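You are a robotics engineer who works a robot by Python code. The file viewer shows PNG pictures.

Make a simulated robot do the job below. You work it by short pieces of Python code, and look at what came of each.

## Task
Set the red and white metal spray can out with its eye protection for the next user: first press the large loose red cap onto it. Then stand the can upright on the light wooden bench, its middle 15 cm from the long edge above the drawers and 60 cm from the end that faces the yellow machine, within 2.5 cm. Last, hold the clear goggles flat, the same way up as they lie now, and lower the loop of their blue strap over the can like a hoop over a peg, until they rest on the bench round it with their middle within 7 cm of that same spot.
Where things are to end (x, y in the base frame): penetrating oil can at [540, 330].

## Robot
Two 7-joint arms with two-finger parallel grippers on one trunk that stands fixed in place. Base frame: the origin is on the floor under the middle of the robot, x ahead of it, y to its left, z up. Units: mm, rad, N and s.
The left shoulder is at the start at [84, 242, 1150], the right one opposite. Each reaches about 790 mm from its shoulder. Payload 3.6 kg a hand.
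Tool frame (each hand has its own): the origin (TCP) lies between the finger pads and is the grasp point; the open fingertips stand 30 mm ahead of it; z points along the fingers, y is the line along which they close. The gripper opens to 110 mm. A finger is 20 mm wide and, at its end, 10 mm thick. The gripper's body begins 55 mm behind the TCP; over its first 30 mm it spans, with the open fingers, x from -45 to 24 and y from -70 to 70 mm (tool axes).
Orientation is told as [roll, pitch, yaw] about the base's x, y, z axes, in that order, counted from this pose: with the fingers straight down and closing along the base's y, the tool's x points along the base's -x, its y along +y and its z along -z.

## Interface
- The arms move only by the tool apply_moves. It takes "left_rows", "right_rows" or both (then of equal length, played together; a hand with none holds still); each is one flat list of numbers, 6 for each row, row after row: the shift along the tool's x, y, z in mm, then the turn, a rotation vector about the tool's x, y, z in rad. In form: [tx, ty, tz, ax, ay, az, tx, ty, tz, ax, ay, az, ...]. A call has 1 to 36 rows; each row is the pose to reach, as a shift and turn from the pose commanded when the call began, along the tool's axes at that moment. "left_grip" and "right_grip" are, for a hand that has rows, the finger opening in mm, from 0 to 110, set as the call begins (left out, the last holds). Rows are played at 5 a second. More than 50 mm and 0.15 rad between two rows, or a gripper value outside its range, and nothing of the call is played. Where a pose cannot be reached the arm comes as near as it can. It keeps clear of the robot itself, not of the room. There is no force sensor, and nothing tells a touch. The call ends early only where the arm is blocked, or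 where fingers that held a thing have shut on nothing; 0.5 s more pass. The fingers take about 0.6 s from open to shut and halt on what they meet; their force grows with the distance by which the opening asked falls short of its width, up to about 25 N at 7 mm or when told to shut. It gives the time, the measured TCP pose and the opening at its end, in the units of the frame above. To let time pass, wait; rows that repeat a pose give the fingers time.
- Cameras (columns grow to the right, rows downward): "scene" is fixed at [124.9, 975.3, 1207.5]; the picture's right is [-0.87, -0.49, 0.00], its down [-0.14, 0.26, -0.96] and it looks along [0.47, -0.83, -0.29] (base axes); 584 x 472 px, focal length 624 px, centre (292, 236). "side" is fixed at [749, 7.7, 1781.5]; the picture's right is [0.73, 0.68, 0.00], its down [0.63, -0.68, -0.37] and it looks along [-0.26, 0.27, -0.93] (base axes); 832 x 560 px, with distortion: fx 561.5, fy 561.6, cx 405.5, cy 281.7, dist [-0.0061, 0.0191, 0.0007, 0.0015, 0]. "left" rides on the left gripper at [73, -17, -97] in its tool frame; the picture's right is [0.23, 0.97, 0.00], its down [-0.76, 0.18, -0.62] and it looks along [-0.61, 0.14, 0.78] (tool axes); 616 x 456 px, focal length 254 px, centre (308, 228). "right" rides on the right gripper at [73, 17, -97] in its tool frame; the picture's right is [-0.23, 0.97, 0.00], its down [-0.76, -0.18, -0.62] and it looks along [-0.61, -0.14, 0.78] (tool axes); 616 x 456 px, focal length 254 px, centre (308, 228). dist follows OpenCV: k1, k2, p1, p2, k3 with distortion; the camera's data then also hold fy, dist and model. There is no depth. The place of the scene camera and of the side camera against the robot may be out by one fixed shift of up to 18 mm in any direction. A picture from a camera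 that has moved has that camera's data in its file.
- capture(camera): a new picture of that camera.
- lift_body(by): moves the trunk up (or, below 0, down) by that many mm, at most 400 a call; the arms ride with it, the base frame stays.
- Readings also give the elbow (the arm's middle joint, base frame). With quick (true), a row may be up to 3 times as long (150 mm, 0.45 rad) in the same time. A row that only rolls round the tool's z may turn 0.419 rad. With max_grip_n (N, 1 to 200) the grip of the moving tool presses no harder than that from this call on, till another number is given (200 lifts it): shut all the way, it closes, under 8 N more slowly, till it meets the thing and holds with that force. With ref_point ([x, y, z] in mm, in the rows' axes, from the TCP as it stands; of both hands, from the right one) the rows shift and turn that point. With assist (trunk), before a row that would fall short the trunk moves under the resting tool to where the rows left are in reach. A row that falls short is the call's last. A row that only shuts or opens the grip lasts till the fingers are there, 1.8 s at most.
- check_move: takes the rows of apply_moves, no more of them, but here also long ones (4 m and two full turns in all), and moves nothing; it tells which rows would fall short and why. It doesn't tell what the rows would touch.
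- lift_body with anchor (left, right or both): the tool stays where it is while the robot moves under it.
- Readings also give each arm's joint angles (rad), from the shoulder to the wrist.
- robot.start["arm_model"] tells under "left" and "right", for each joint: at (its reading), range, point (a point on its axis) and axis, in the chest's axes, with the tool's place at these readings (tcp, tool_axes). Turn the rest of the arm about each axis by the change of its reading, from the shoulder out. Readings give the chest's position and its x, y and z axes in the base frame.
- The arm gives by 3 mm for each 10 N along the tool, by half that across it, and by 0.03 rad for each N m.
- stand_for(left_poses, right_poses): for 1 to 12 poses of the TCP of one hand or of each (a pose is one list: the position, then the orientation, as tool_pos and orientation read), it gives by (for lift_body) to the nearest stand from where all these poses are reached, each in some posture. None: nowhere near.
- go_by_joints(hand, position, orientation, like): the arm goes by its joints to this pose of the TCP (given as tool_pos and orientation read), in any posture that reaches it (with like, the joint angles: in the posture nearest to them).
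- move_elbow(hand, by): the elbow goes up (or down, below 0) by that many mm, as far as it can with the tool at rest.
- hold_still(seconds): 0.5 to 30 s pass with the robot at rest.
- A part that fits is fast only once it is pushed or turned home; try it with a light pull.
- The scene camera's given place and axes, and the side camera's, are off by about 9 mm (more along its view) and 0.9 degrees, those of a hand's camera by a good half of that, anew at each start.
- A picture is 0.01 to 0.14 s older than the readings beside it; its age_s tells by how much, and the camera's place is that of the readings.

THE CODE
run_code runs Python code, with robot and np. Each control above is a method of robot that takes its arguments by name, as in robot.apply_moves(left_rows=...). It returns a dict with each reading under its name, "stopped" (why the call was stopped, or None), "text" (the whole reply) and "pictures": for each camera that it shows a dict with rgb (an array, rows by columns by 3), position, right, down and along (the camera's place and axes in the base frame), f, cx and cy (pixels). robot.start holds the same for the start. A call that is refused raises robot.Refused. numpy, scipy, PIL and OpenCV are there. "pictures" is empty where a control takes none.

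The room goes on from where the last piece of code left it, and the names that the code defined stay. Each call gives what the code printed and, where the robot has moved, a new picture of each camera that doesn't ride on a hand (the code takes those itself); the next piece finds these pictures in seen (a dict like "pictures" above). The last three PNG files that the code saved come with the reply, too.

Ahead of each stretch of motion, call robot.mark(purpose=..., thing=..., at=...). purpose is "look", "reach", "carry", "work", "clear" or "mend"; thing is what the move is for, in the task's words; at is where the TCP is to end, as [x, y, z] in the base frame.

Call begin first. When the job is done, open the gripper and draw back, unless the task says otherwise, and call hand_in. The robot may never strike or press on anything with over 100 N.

Request:
begin()

```text
The code runs in /workdir/runs/start0.
clock: 0.0
left_tool_pos: [321.3, 443.4, 1147.6]
left_orientation: [0.0, -0.001, 0.001]
left_gripper_width: 110.2
left_joint angles: [0.531, 2.395, -0.281, 2.044, 2.841, -1.667, 0.634]
left_elbow: [36.2, 456.8, 1369.0]
right_tool_pos: [406.2, 67.0, 1153.3]
right_orientation: [0.0, 0.001, -0.001]
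right_gripper_width: 110.0
right_joint angles: [2.342, 0.012, -1.632, 1.466, -1.602, 1.932, -2.328]
right_elbow: [340.7, -215.2, 1323.7]
trunk travel left (down, up): [-267.0, 496.0]
chest position: [65.4, 0.5, 1153.0]
chest axes: [[0.9838, 0.0004, -0.1793], [-0.0004, 1.0, -0.0002], [0.1793, 0.0003, 0.9838]]
at 0 s; pictures: scene, side
```

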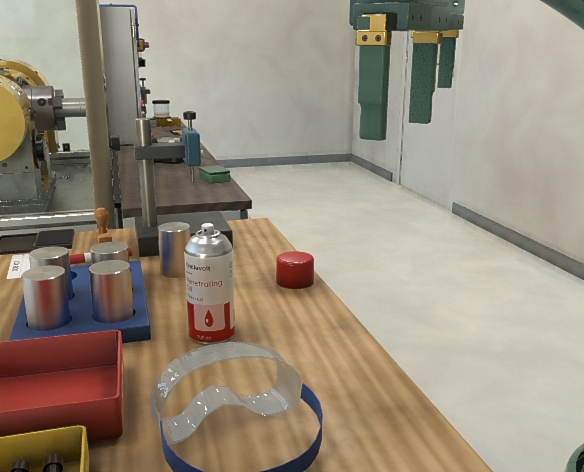

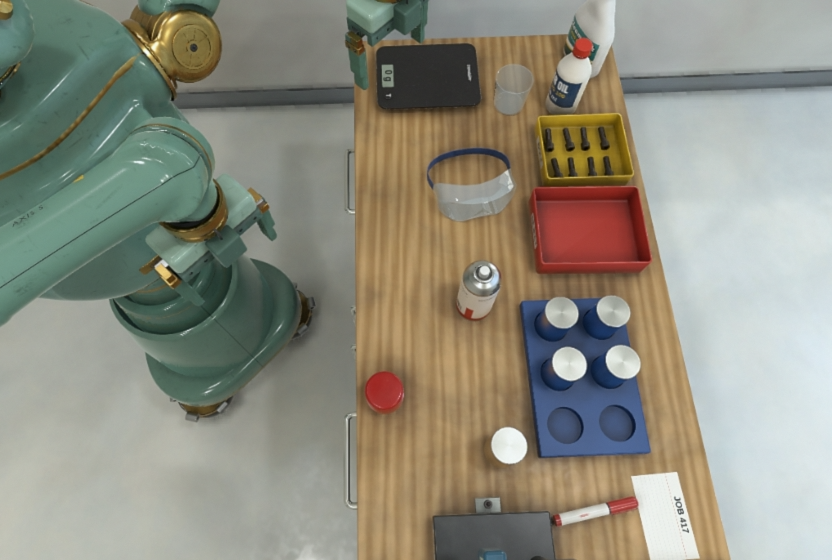

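```python
import pprint
from PIL import Image
s=robot.start
for k,v in s.items():
    if k!='pictures': print(k, v)
for c,p in s['pictures'].items():
    print(c,{k:v for k,v in p.items() if k!='rgb'})
    Image.fromarray(p['rgb']).resize((p['rgb'].shape[1]*2,p['rgb'].shape[0]*2),Image.LANCZOS).save(c+'.png')
```

```text
stopped None
text clock: 0.0
left_tool_pos: [321.3, 443.4, 1147.6]
left_orientation: [0.0, -0.001, 0.001]
left_gripper_width: 110.2
left_joint angles: [0.531, 2.395, -0.281, 2.044, 2.841, -1.667, 0.634]
left_elbow: [36.2, 456.8, 1369.0]
right_tool_pos: [406.2, 67.0, 1153.3]
right_orientation: [0.0, 0.001, -0.001]
right_gripper_width: 110.0
right_joint angles: [2.342, 0.012, -1.632, 1.466, -1.602, 1.932, -2.328]
right_elbow: [340.7, -215.2, 1323.7]
trunk travel left (down, up): [-267.0, 496.0]
chest position: [65.4, 0.5, 1153.0]
chest axes: [[0.9838, 0.0004, -0.1793], [-0.0004, 1.0, -0.0002], [0.1793, 0.0003, 0.9838]]
clock 0.0
left_tool_pos [321.3, 443.4, 1147.6]
left_orientation [0.0, -0.001, 0.001]
left_gripper_width 110.2
left_joint angles [0.531, 2.395, -0.281, 2.044, 2.841, -1.667, 0.634]
left_elbow [36.2, 456.8, 1369.0]
right_tool_pos [406.2, 67.0, 1153.3]
right_orientation [0.0, 0.001, -0.001]
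right_gripper_width 110.0
right_joint angles [2.342, 0.012, -1.632, 1.466, -1.602, 1.932, -2.328]
right_elbow [340.7, -215.2, 1323.7]
trunk travel left (down, up) [-267.0, 496.0]
chest position [65.4, 0.5, 1153.0]
chest axes [[0.9838, 0.0004, -0.1793], [-0.0004, 1.0, -0.0002], [0.1793, 0.0003, 0.9838]]
arm_model {'left': {'at': [0.53075, 2.39529, -0.28152, 2.04413, 2.84175, -1.66696, 0.63373], 'range': [[-1.15192, 2.96706], [-0.40143, 2.56563], [-2.56563, 2.56563], [0.03491, 2.51327], [-2.86234, 2.86234], [-2.86234, 2.86234], [-3.00197, 3.00197]], 'point': [[19.4, 173.4, 0.2], [19.4, 241.5, 0.2], [-15.4, 305.0, 59.5], [-69.7, 459.2, 207.2], [24.4, 467.7, 227.9], [218.6, 442.7, 227.9], [228.5, 442.7, 173.8]], 'axis': [[0.0, -1.0, -0.0002], [0.8622, -0.0001, 0.5066], [0.3719, -0.6788, -0.6332], [0.0908, 0.7054, -0.703], [-0.9918, 0.1279, 0.0003], [-0.5942, -0.6979, 0.3998], [-0.1794, -0.0004, 0.9838]], 'slides': [False, False, False, False, False, False, False], 'tcp': [252.7, 442.8, 41.0], 'tool_axes': [[-0.9838, 0.0001, -0.1794], [0.0, 1.0, 0.0004], [0.1794, 0.0004, -0.9838]]}, 'right': {'at': [2.34293, 0.01239, -1.63223, 1.46573, -1.60239, 1.93138, -2.32862], 'range': [[-1.15192, 2.96706], [-0.40143, 2.56563], [-2.56563, 2.56563], [0.03491, 2.51327], [-2.86234, 2.86234], [-2.86234, 2.86234], [-3.00197, 3.00197]], 'point': [[19.4, -173.9, 0.2], [19.5, -242.0, 0.1], [86.5, -243.1, 65.5], [244.4, -216.8, 216.9], [276.6, -128.8, 240.7], [301.4, 65.3, 248.2], [311.2, 65.3, 194.1]], 'axis': [[0.0, -1.0, -0.0002], [0.6979, 0.0002, -0.7162], [0.7161, -0.0125, 0.6979], [-0.6961, 0.0612, 0.7153], [0.1264, 0.9912, 0.0382], [-0.5295, 0.5954, -0.6043], [0.1789, 0.0006, -0.9839]], 'slides': [False, False, False, False, False, False, False], 'tcp': [335.4, 65.4, 61.3], 'tool_axes': [[-0.9839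, -0.0002, -0.1789], [-0.0003, 1.0, 0.0005], [0.1789, 0.0006, -0.9839]]}}
scene {'position': array([ 124.9,  975.3, 1207.5]), 'right': array([-0.8737, -0.4865,  0.    ]), 'down': array([-0.1431,  0.257 , -0.9558]), 'along': array([ 0.465 , -0.835 , -0.2942]), 'f': 624.3, 'cx': 292.0, 'cy': 236.0, 'age_s': 0.066}
right {'position': array([ 333.6,   83.7, 1249.9]), 'right': array([ 2.266e-01,  9.740e-01, -3.000e-04]), 'down': array([ 0.762, -0.177,  0.623]), 'along': array([ 0.6068, -0.1413, -0.7822]), 'f': 254.3, 'cx': 308.0, 'cy': 228.0, 'age_s': 0.045}
left {'position': array([ 248.9,  426.1, 1246. ]), 'right': array([-0.2263,  0.9741,  0.0015]), 'down': array([0.7624, 0.1761, 0.6227]), 'along': array([ 0.6063,  0.142 , -0.7825]), 'f': 254.3, 'cx': 308.0, 'cy': 228.0, 'age_s': 0.047}
side {'position': array([ 749. ,    7.7, 1781.5]), 'right': array([0.7298, 0.6836, 0.    ]), 'down': array([ 0.6339, -0.6768, -0.3744]), 'along': array([-0.2559,  0.2732, -0.9273]), 'f': 561.5, 'cx': 405.5, 'cy': 281.7, 'fy': 561.6, 'dist': array([-0.0061,  0.0191,  0.0007,  0.0015,  0.    ]), 'model': 'radial', 'age_s': 0.095}
at 0 s; pictures: right.png, left.png, side.png
```

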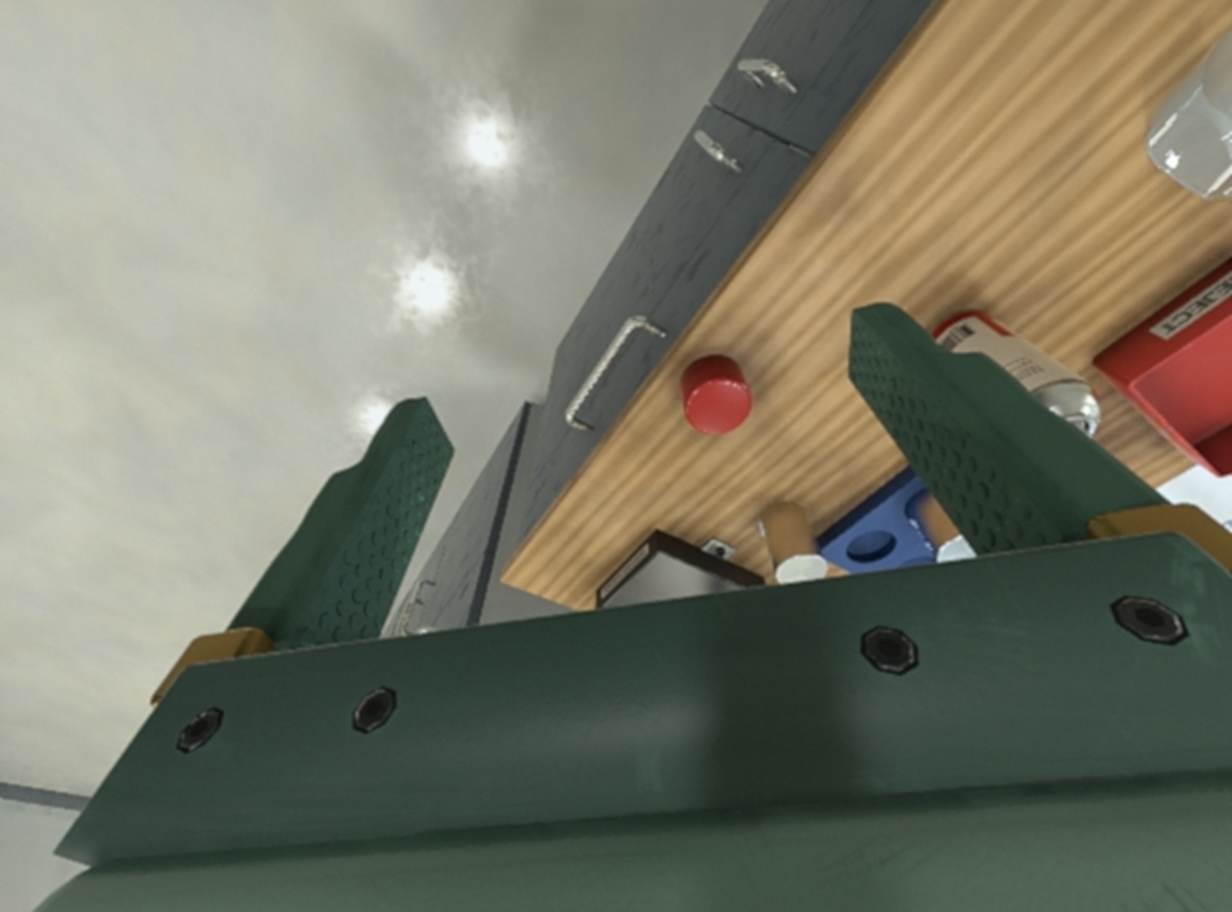

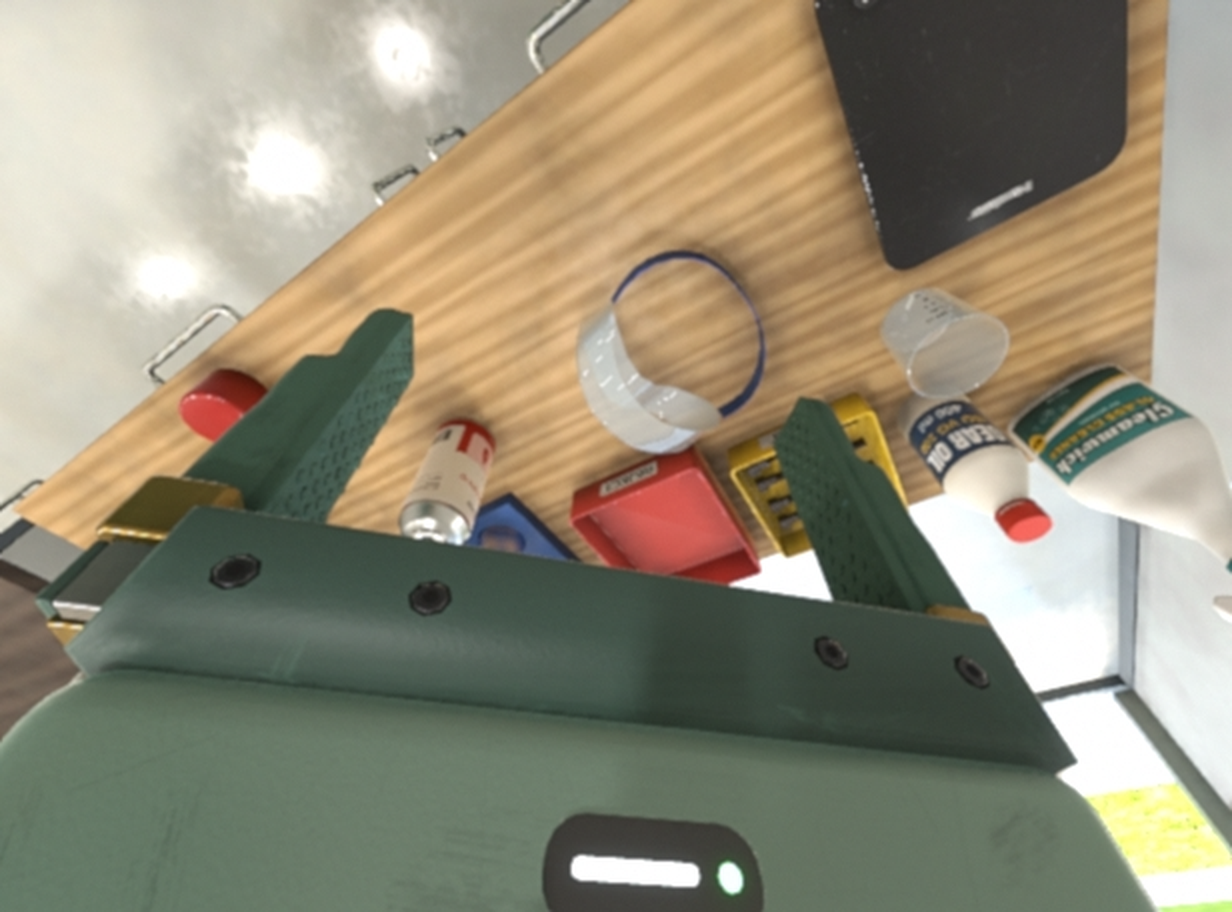

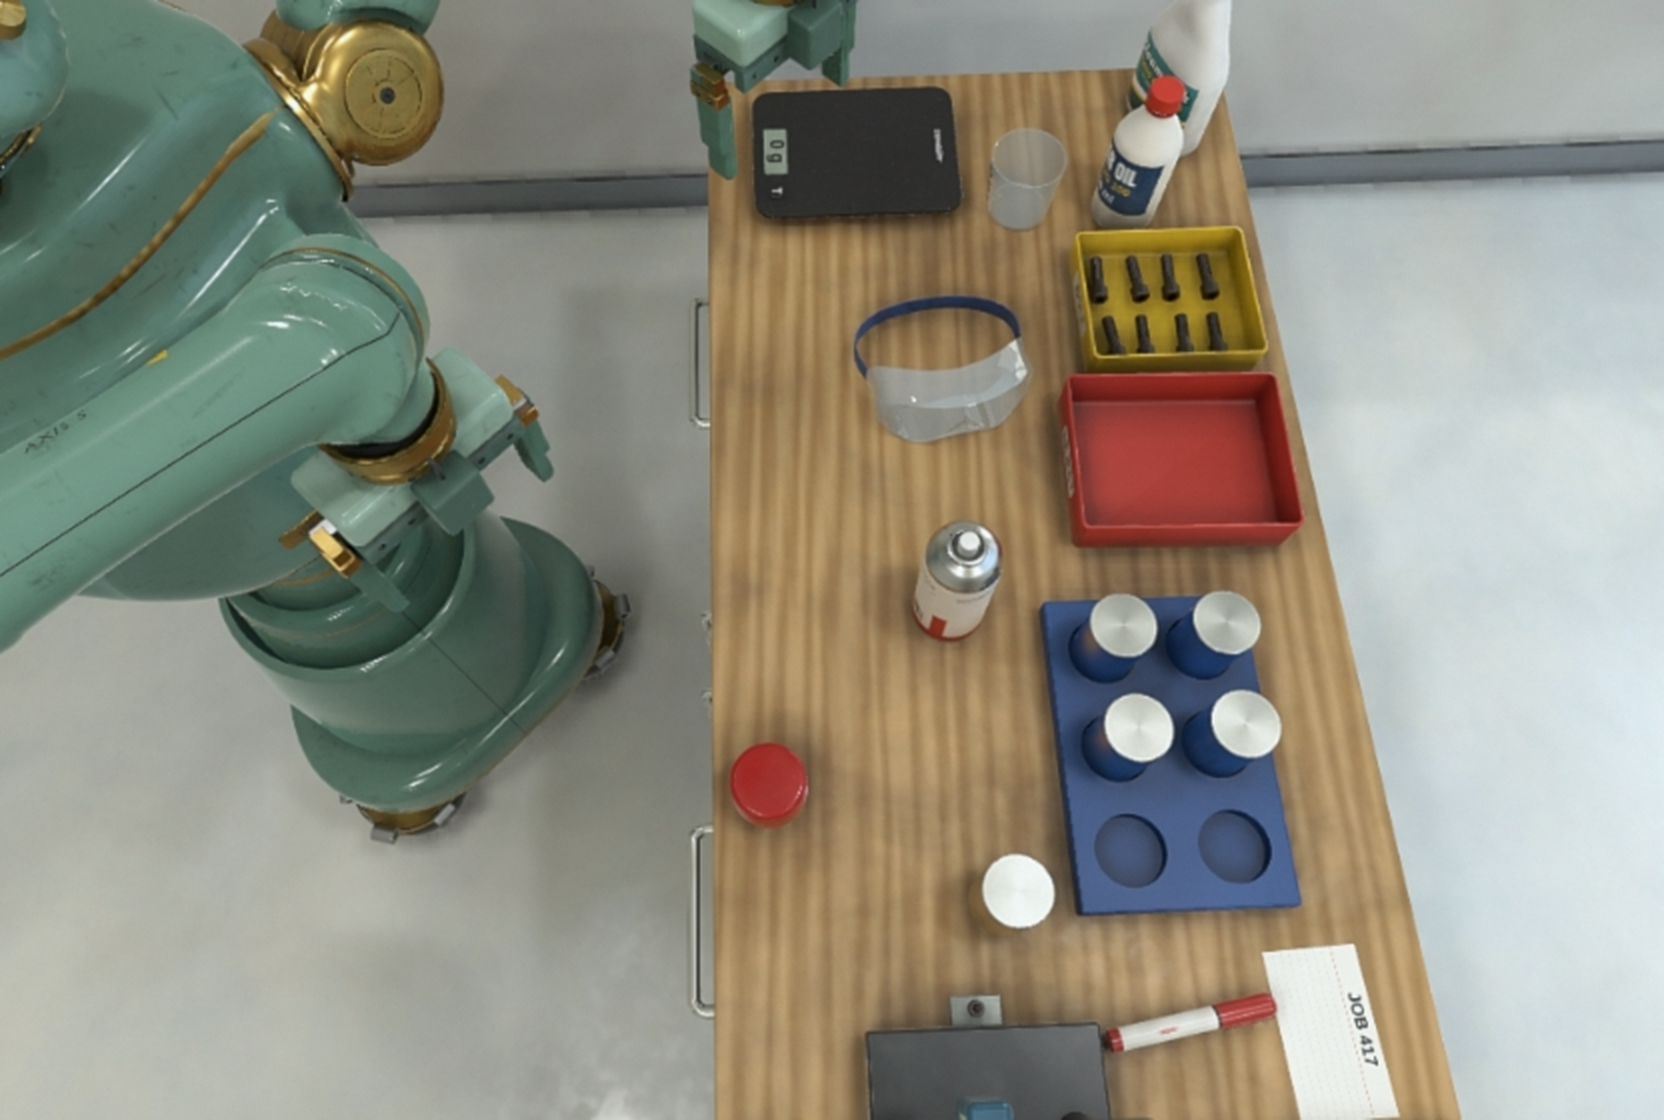

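```python
import cv2
from scipy.spatial.transform import Rotation as Rot
from scipy.optimize import least_squares
P0=robot.start['pictures']
def camR(p):
    M=np.array([p['right'],p['down'],p['along']],float)
    U,_,Vt=np.linalg.svd(M); return U@Vt
def ray(p,u,v):
    fy=p.get('fy',p['f'])
    if 'dist' in p and p['dist'] is not None:
        K=np.array([[p['f'],0,p['cx']],[0,fy,p['cy']],[0,0,1]])
        x,y=cv2.undistortPoints(np.array([[[u,v]]],float),K,np.array(p['dist']))[0,0]
    else: x,y=(u-p['cx'])/p['f'],(v-p['cy'])/fy
    d=camR(p).T@np.array([x,y,1.]); return np.array(p['position'],float),d/np.linalg.norm(d)
def proj(p,X):
    X=np.atleast_2d(X).astype(float); c=(X-np.array(p['position']))@camR(p).T
    x=c[:,0]/c[:,2]; y=c[:,1]/c[:,2]
    if 'dist' in p and p['dist'] is not None:
        k1,k2,p1,p2,k3=p['dist']; r2=x*x+y*y; g=1+k1*r2+k2*r2**2+k3*r2**3
        x,y=x*g+2*p1*x*y+p2*(r2+2*x*x), y*g+p1*(r2+2*y*y)+2*p2*x*y
    return np.stack([p['cx']+p['f']*x,p['cy']+p.get('fy',p['f'])*y],1)
def onz(p,u,v,z):
    o,d=ray(p,u,v); return o+d*(z-o[2])/d[2]
def tri(obs):
    A=np.zeros((3,3));b=np.zeros(3);rs=[]
    for p,u,v in obs:
        o,d=ray(p,u,v); M=np.eye(3)-np.outer(d,d);A+=M;b+=M@o;rs.append((o,M))
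    X=np.linalg.solve(A,b); return X,[round(float(np.linalg.norm(M@(X-o))),1) for o,M in rs]
def crop(p,box,k,name,grid=10,pts=None):
    x0,y0,x1,y1=box
    im=cv2.resize(np.ascontiguousarray(p['rgb'][y0:y1,x0:x1]),None,fx=k,fy=k,interpolation=cv2.INTER_CUBIC)
    if pts is not None:
        for u,v in pts:
            if np.isfinite(u) and abs(u)<5000 and abs(v)<5000: cv2.circle(im,(int(round((u-x0+.5)*k)),int(round((v-y0+.5)*k))),1,(0,255,0),-1)
    if grid:
        for x in range((x0//grid+1)*grid,x1,grid):
            X=int((x-x0+.5)*k); cv2.line(im,(X,0),(X,8),(255,255,0),1); 
            if x%(2*grid)==0: cv2.putText(im,str(x),(X-12,20),0,0.4,(255,255,0),1)
        for y in range((y0//grid+1)*grid,y1,grid):
            Y=int((y-y0+.5)*k); cv2.line(im,(0,Y),(8,Y),(255,255,0),1); 
            if y%(2*grid)==0: cv2.putText(im,str(y),(10,Y+4),0,0.4,(255,255,0),1)
    Image.fromarray(im).save(name); return im
crop(P0['scene'],(140,200,340,472),5,'a.png')
crop(P0['side'],(340,130,560,430),5,'b.png')
crop(P0['left'],(180,100,420,300),5,'c.png')
```

```text
at 0 s; pictures: a.png, b.png, c.png
```

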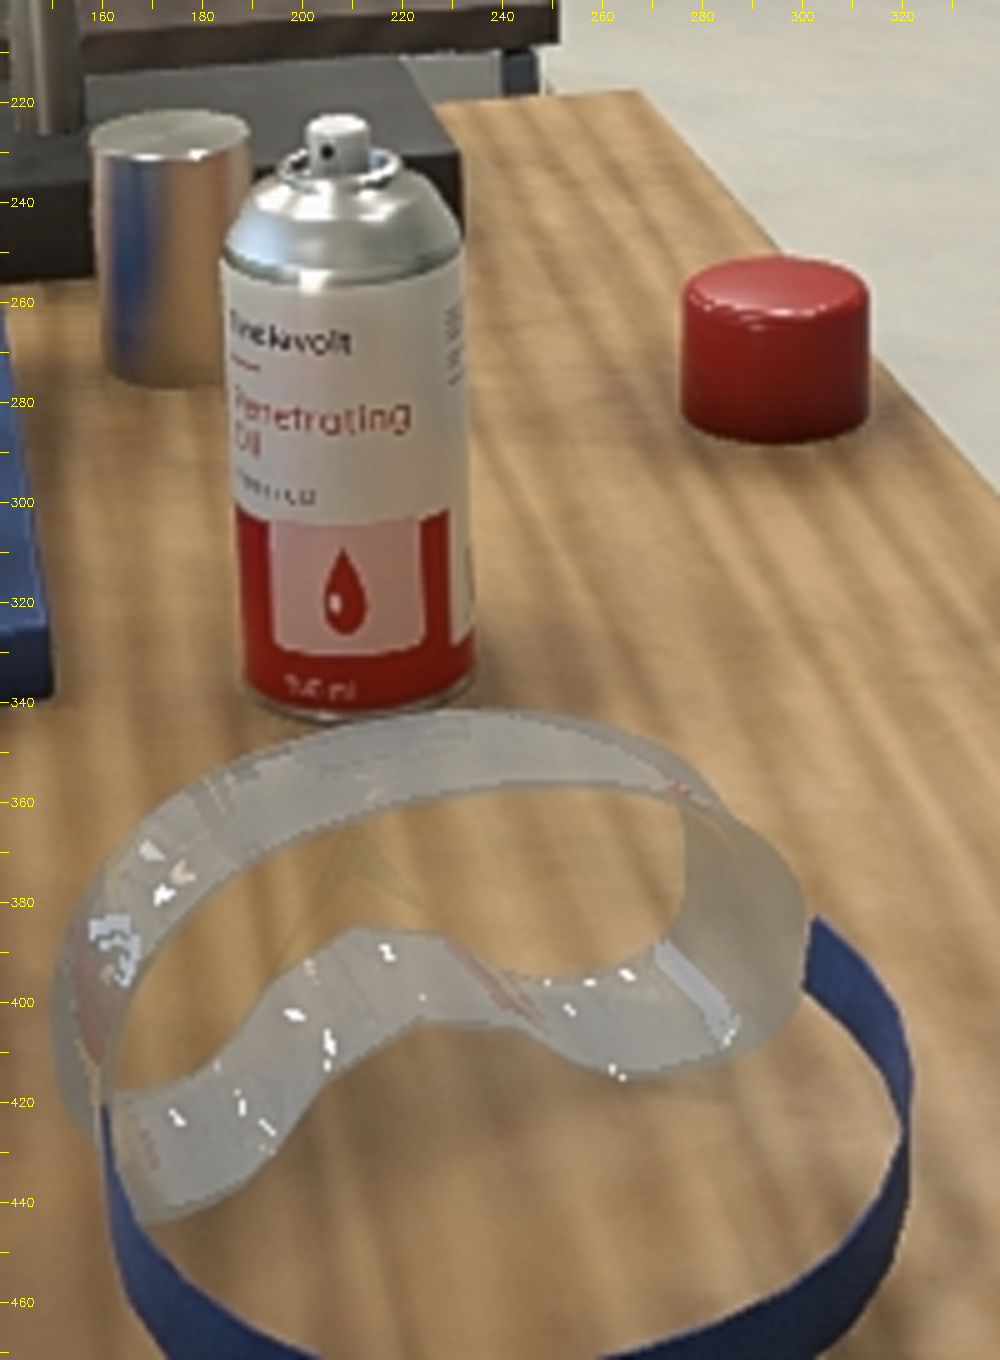

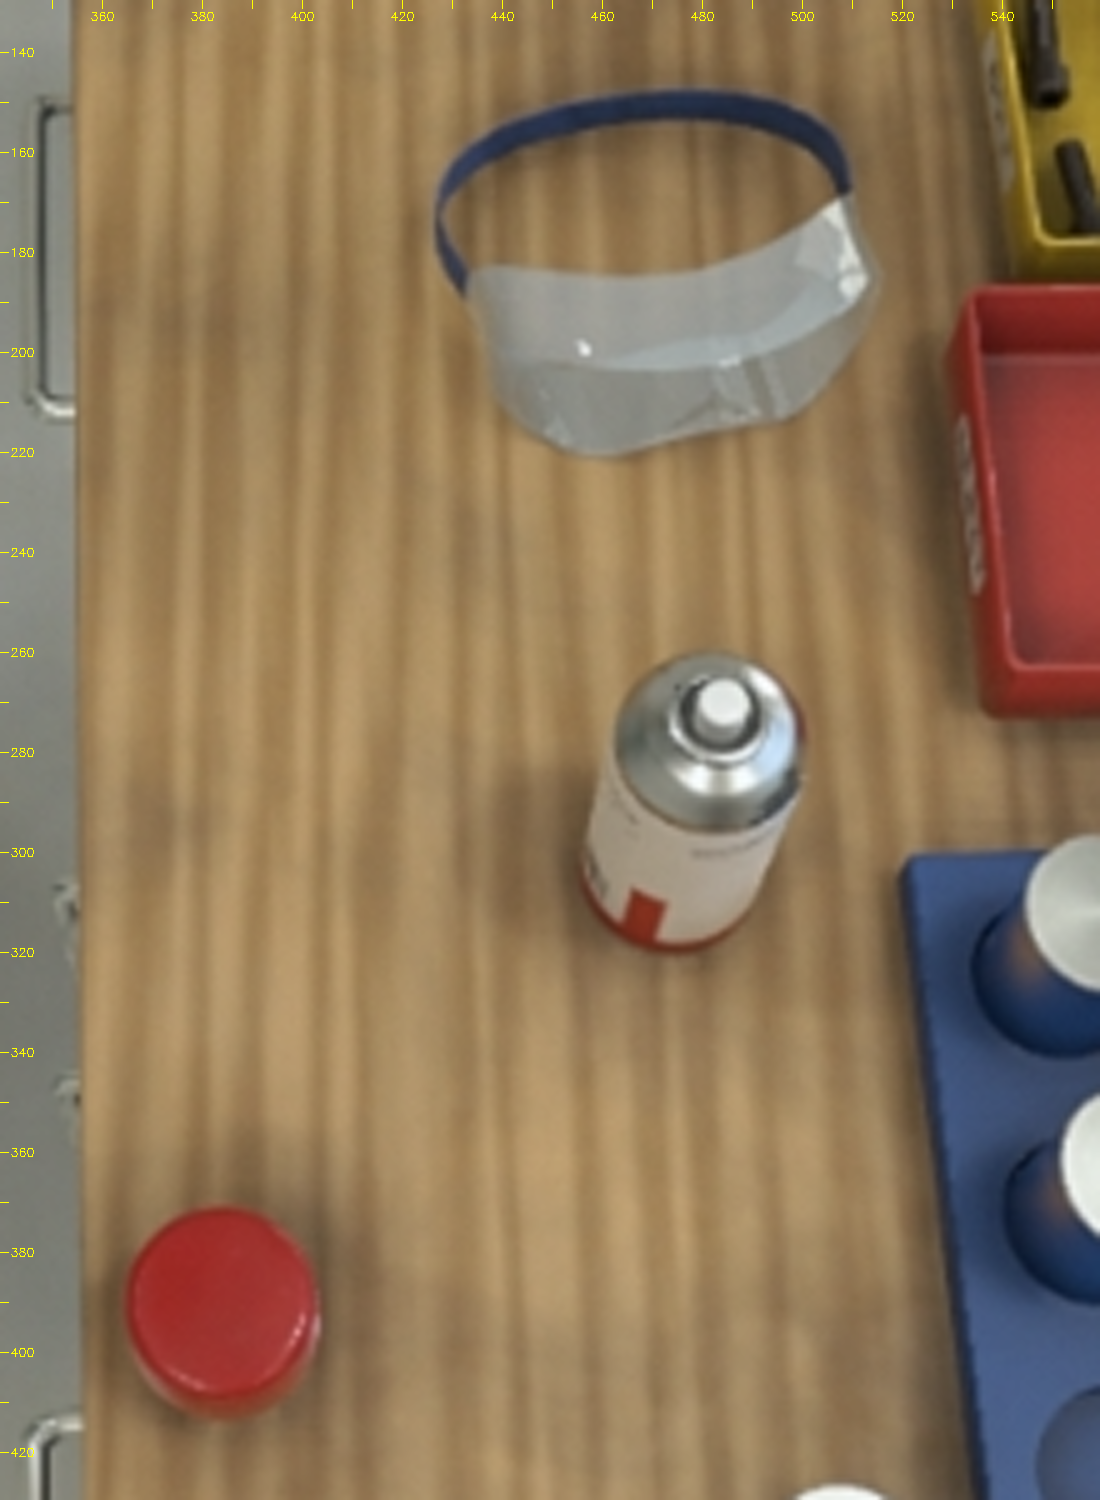

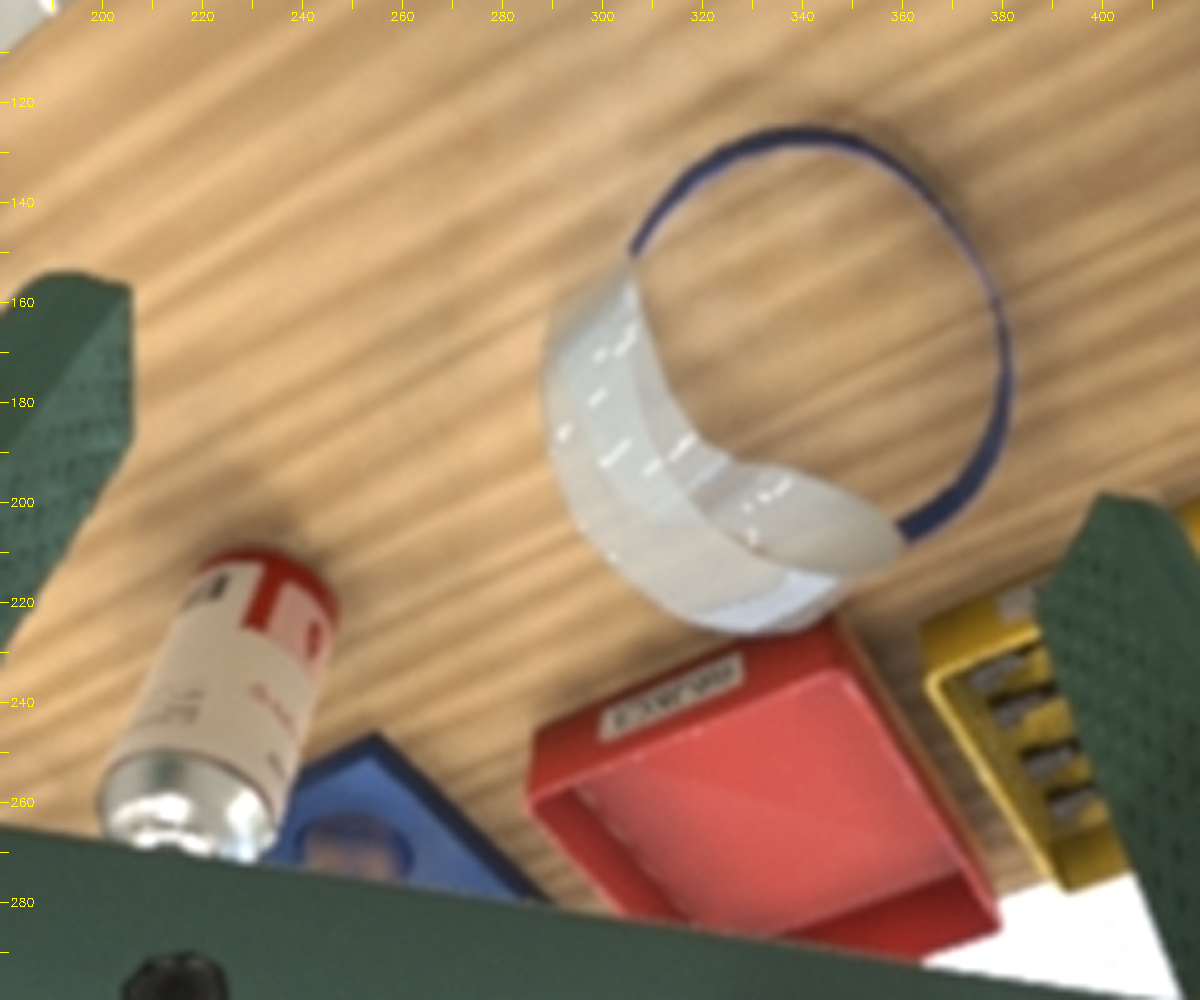

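```python
crop(P0['right'],(230,100,616,320),4,'a.png')
crop(P0['left'],(0,130,320,320),5,'b.png')
crop(P0['scene'],(0,190,300,472),5,'c.png')
```

```text
at 0 s; pictures: a.png, b.png, c.png
```

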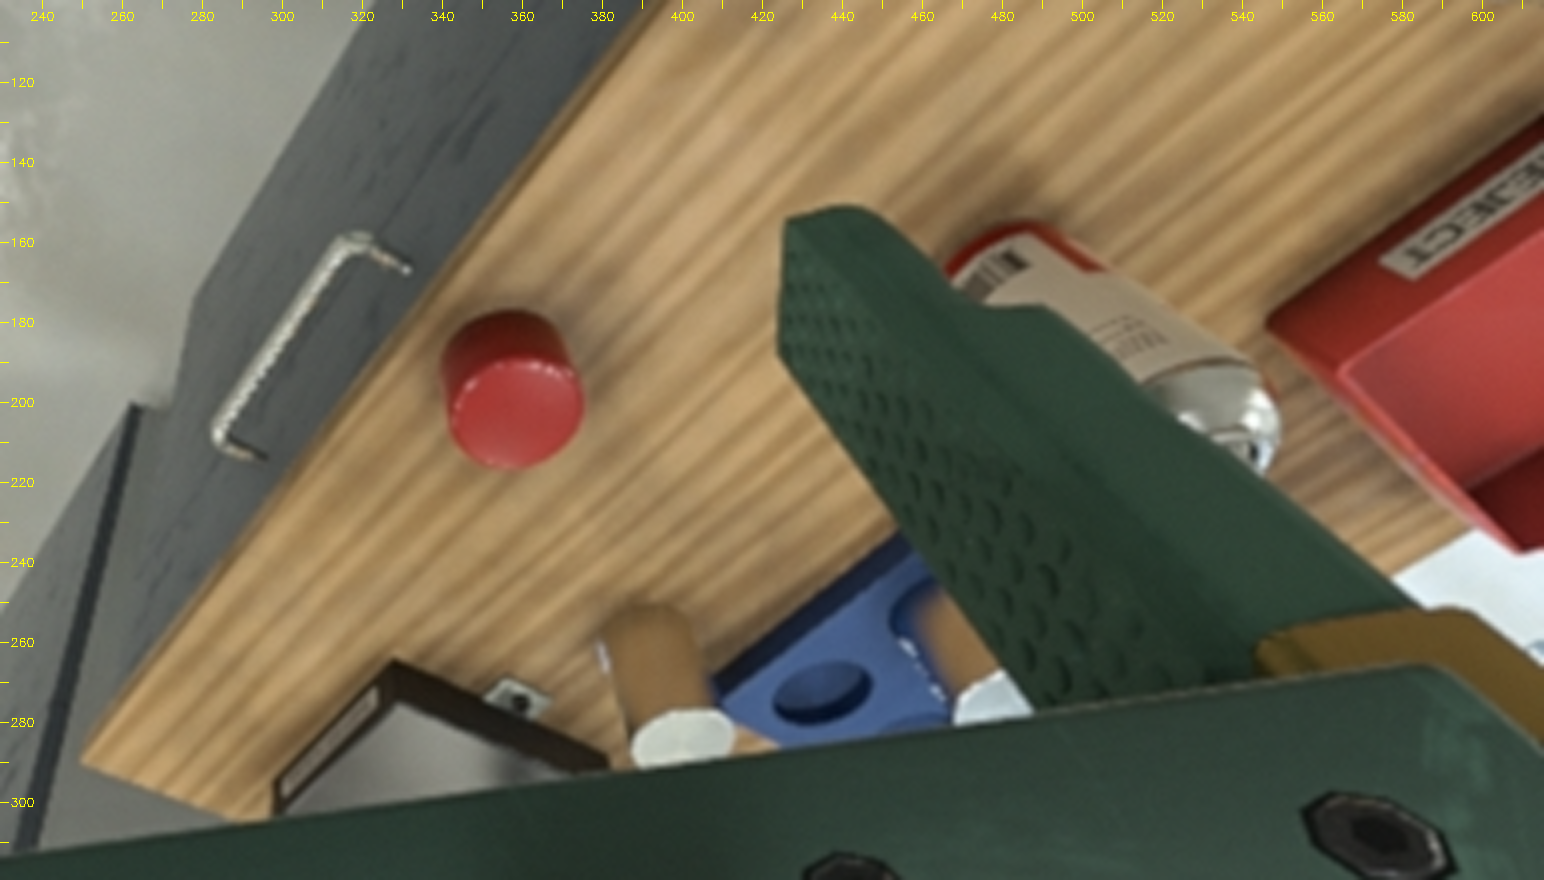

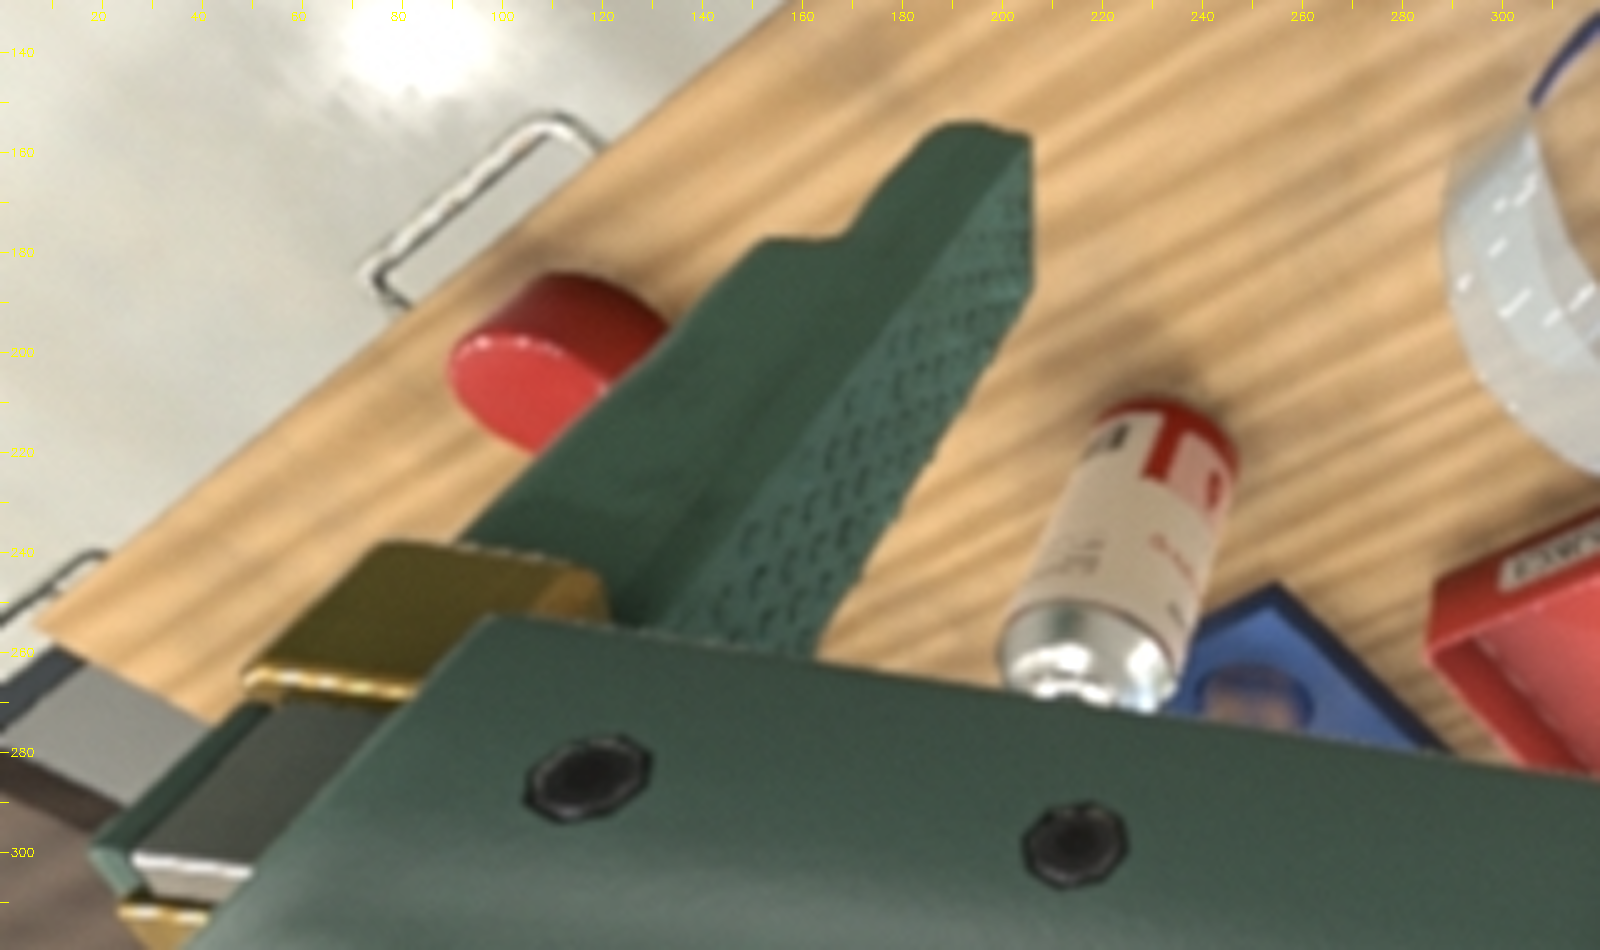

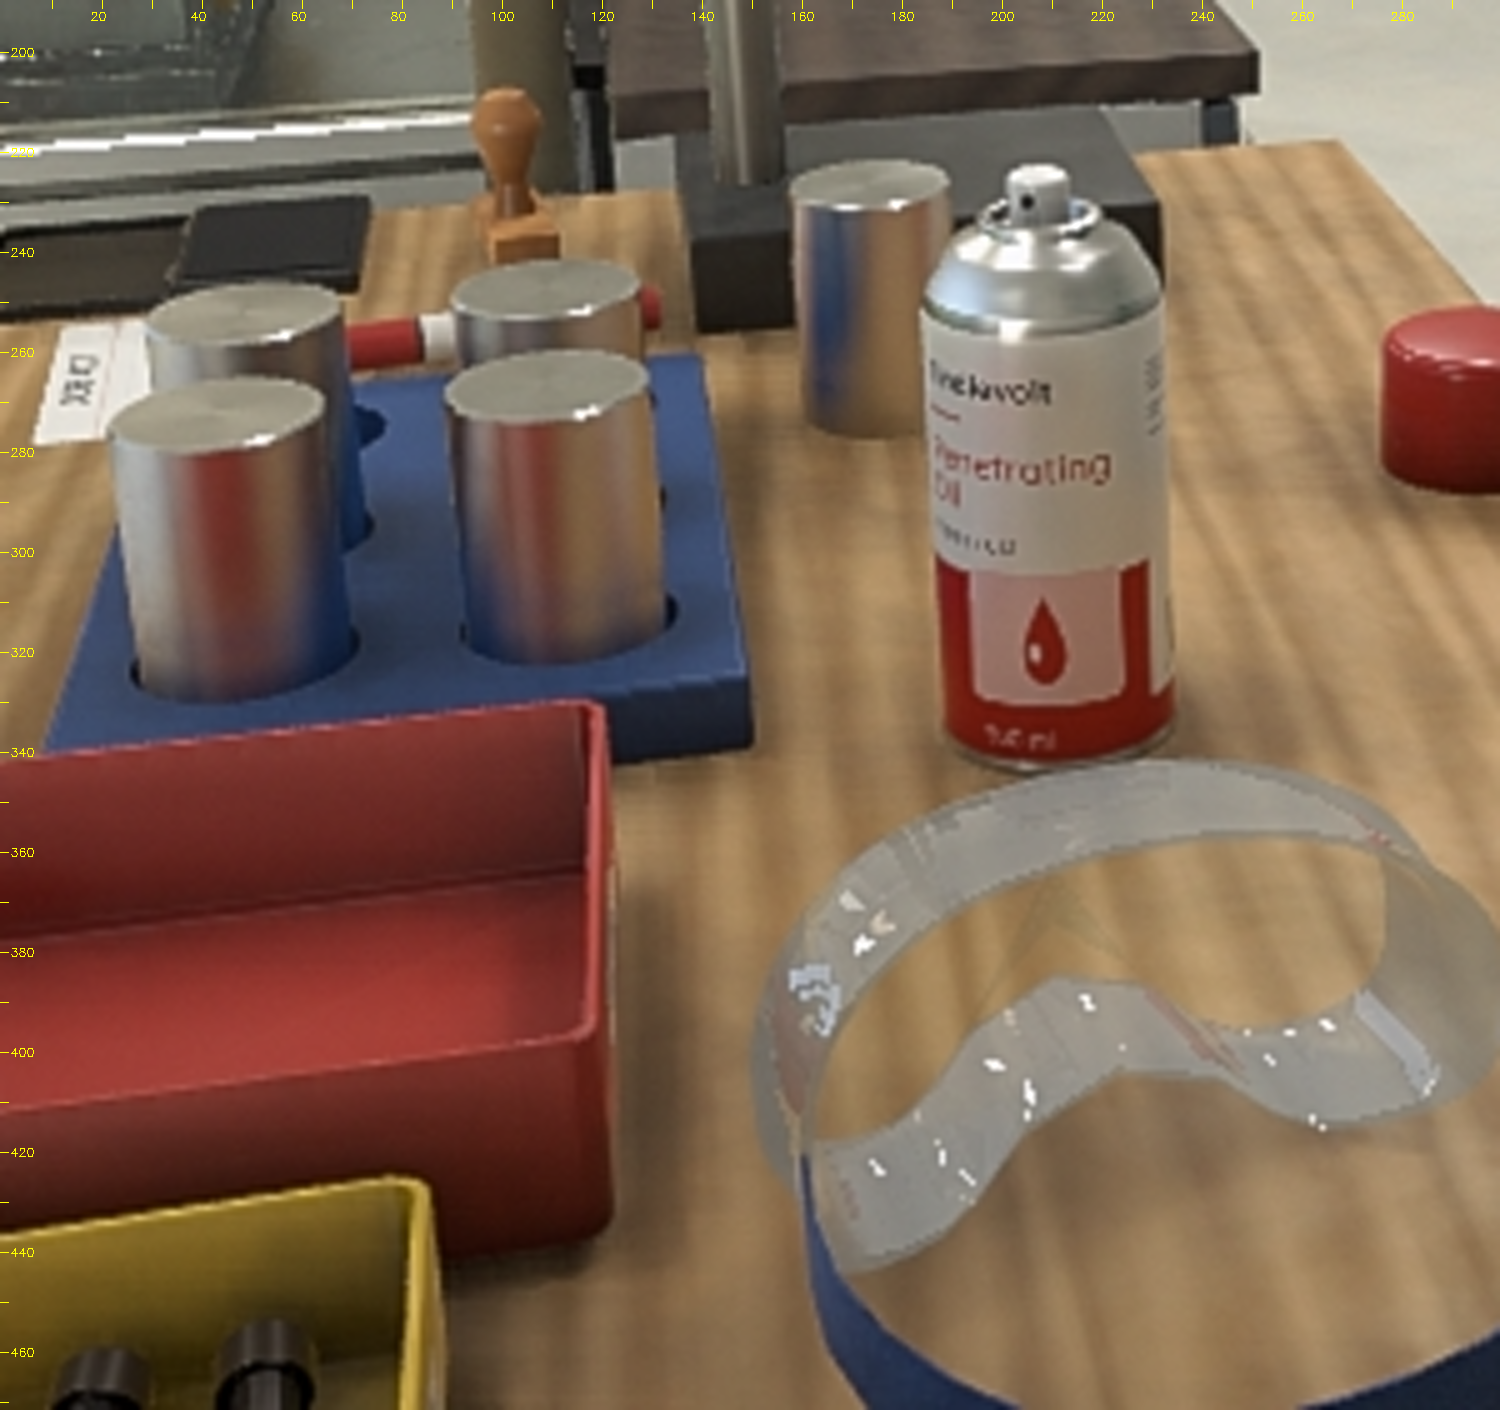

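```python
crop(P0['side'],(420,100,700,330),5,'a.png')
crop(P0['side'],(420,290,700,560),5,'b.png')
crop(P0['scene'],(330,0,490,160),7,'c.png')
```

```text
at 0 s; pictures: a.png, b.png, c.png
```

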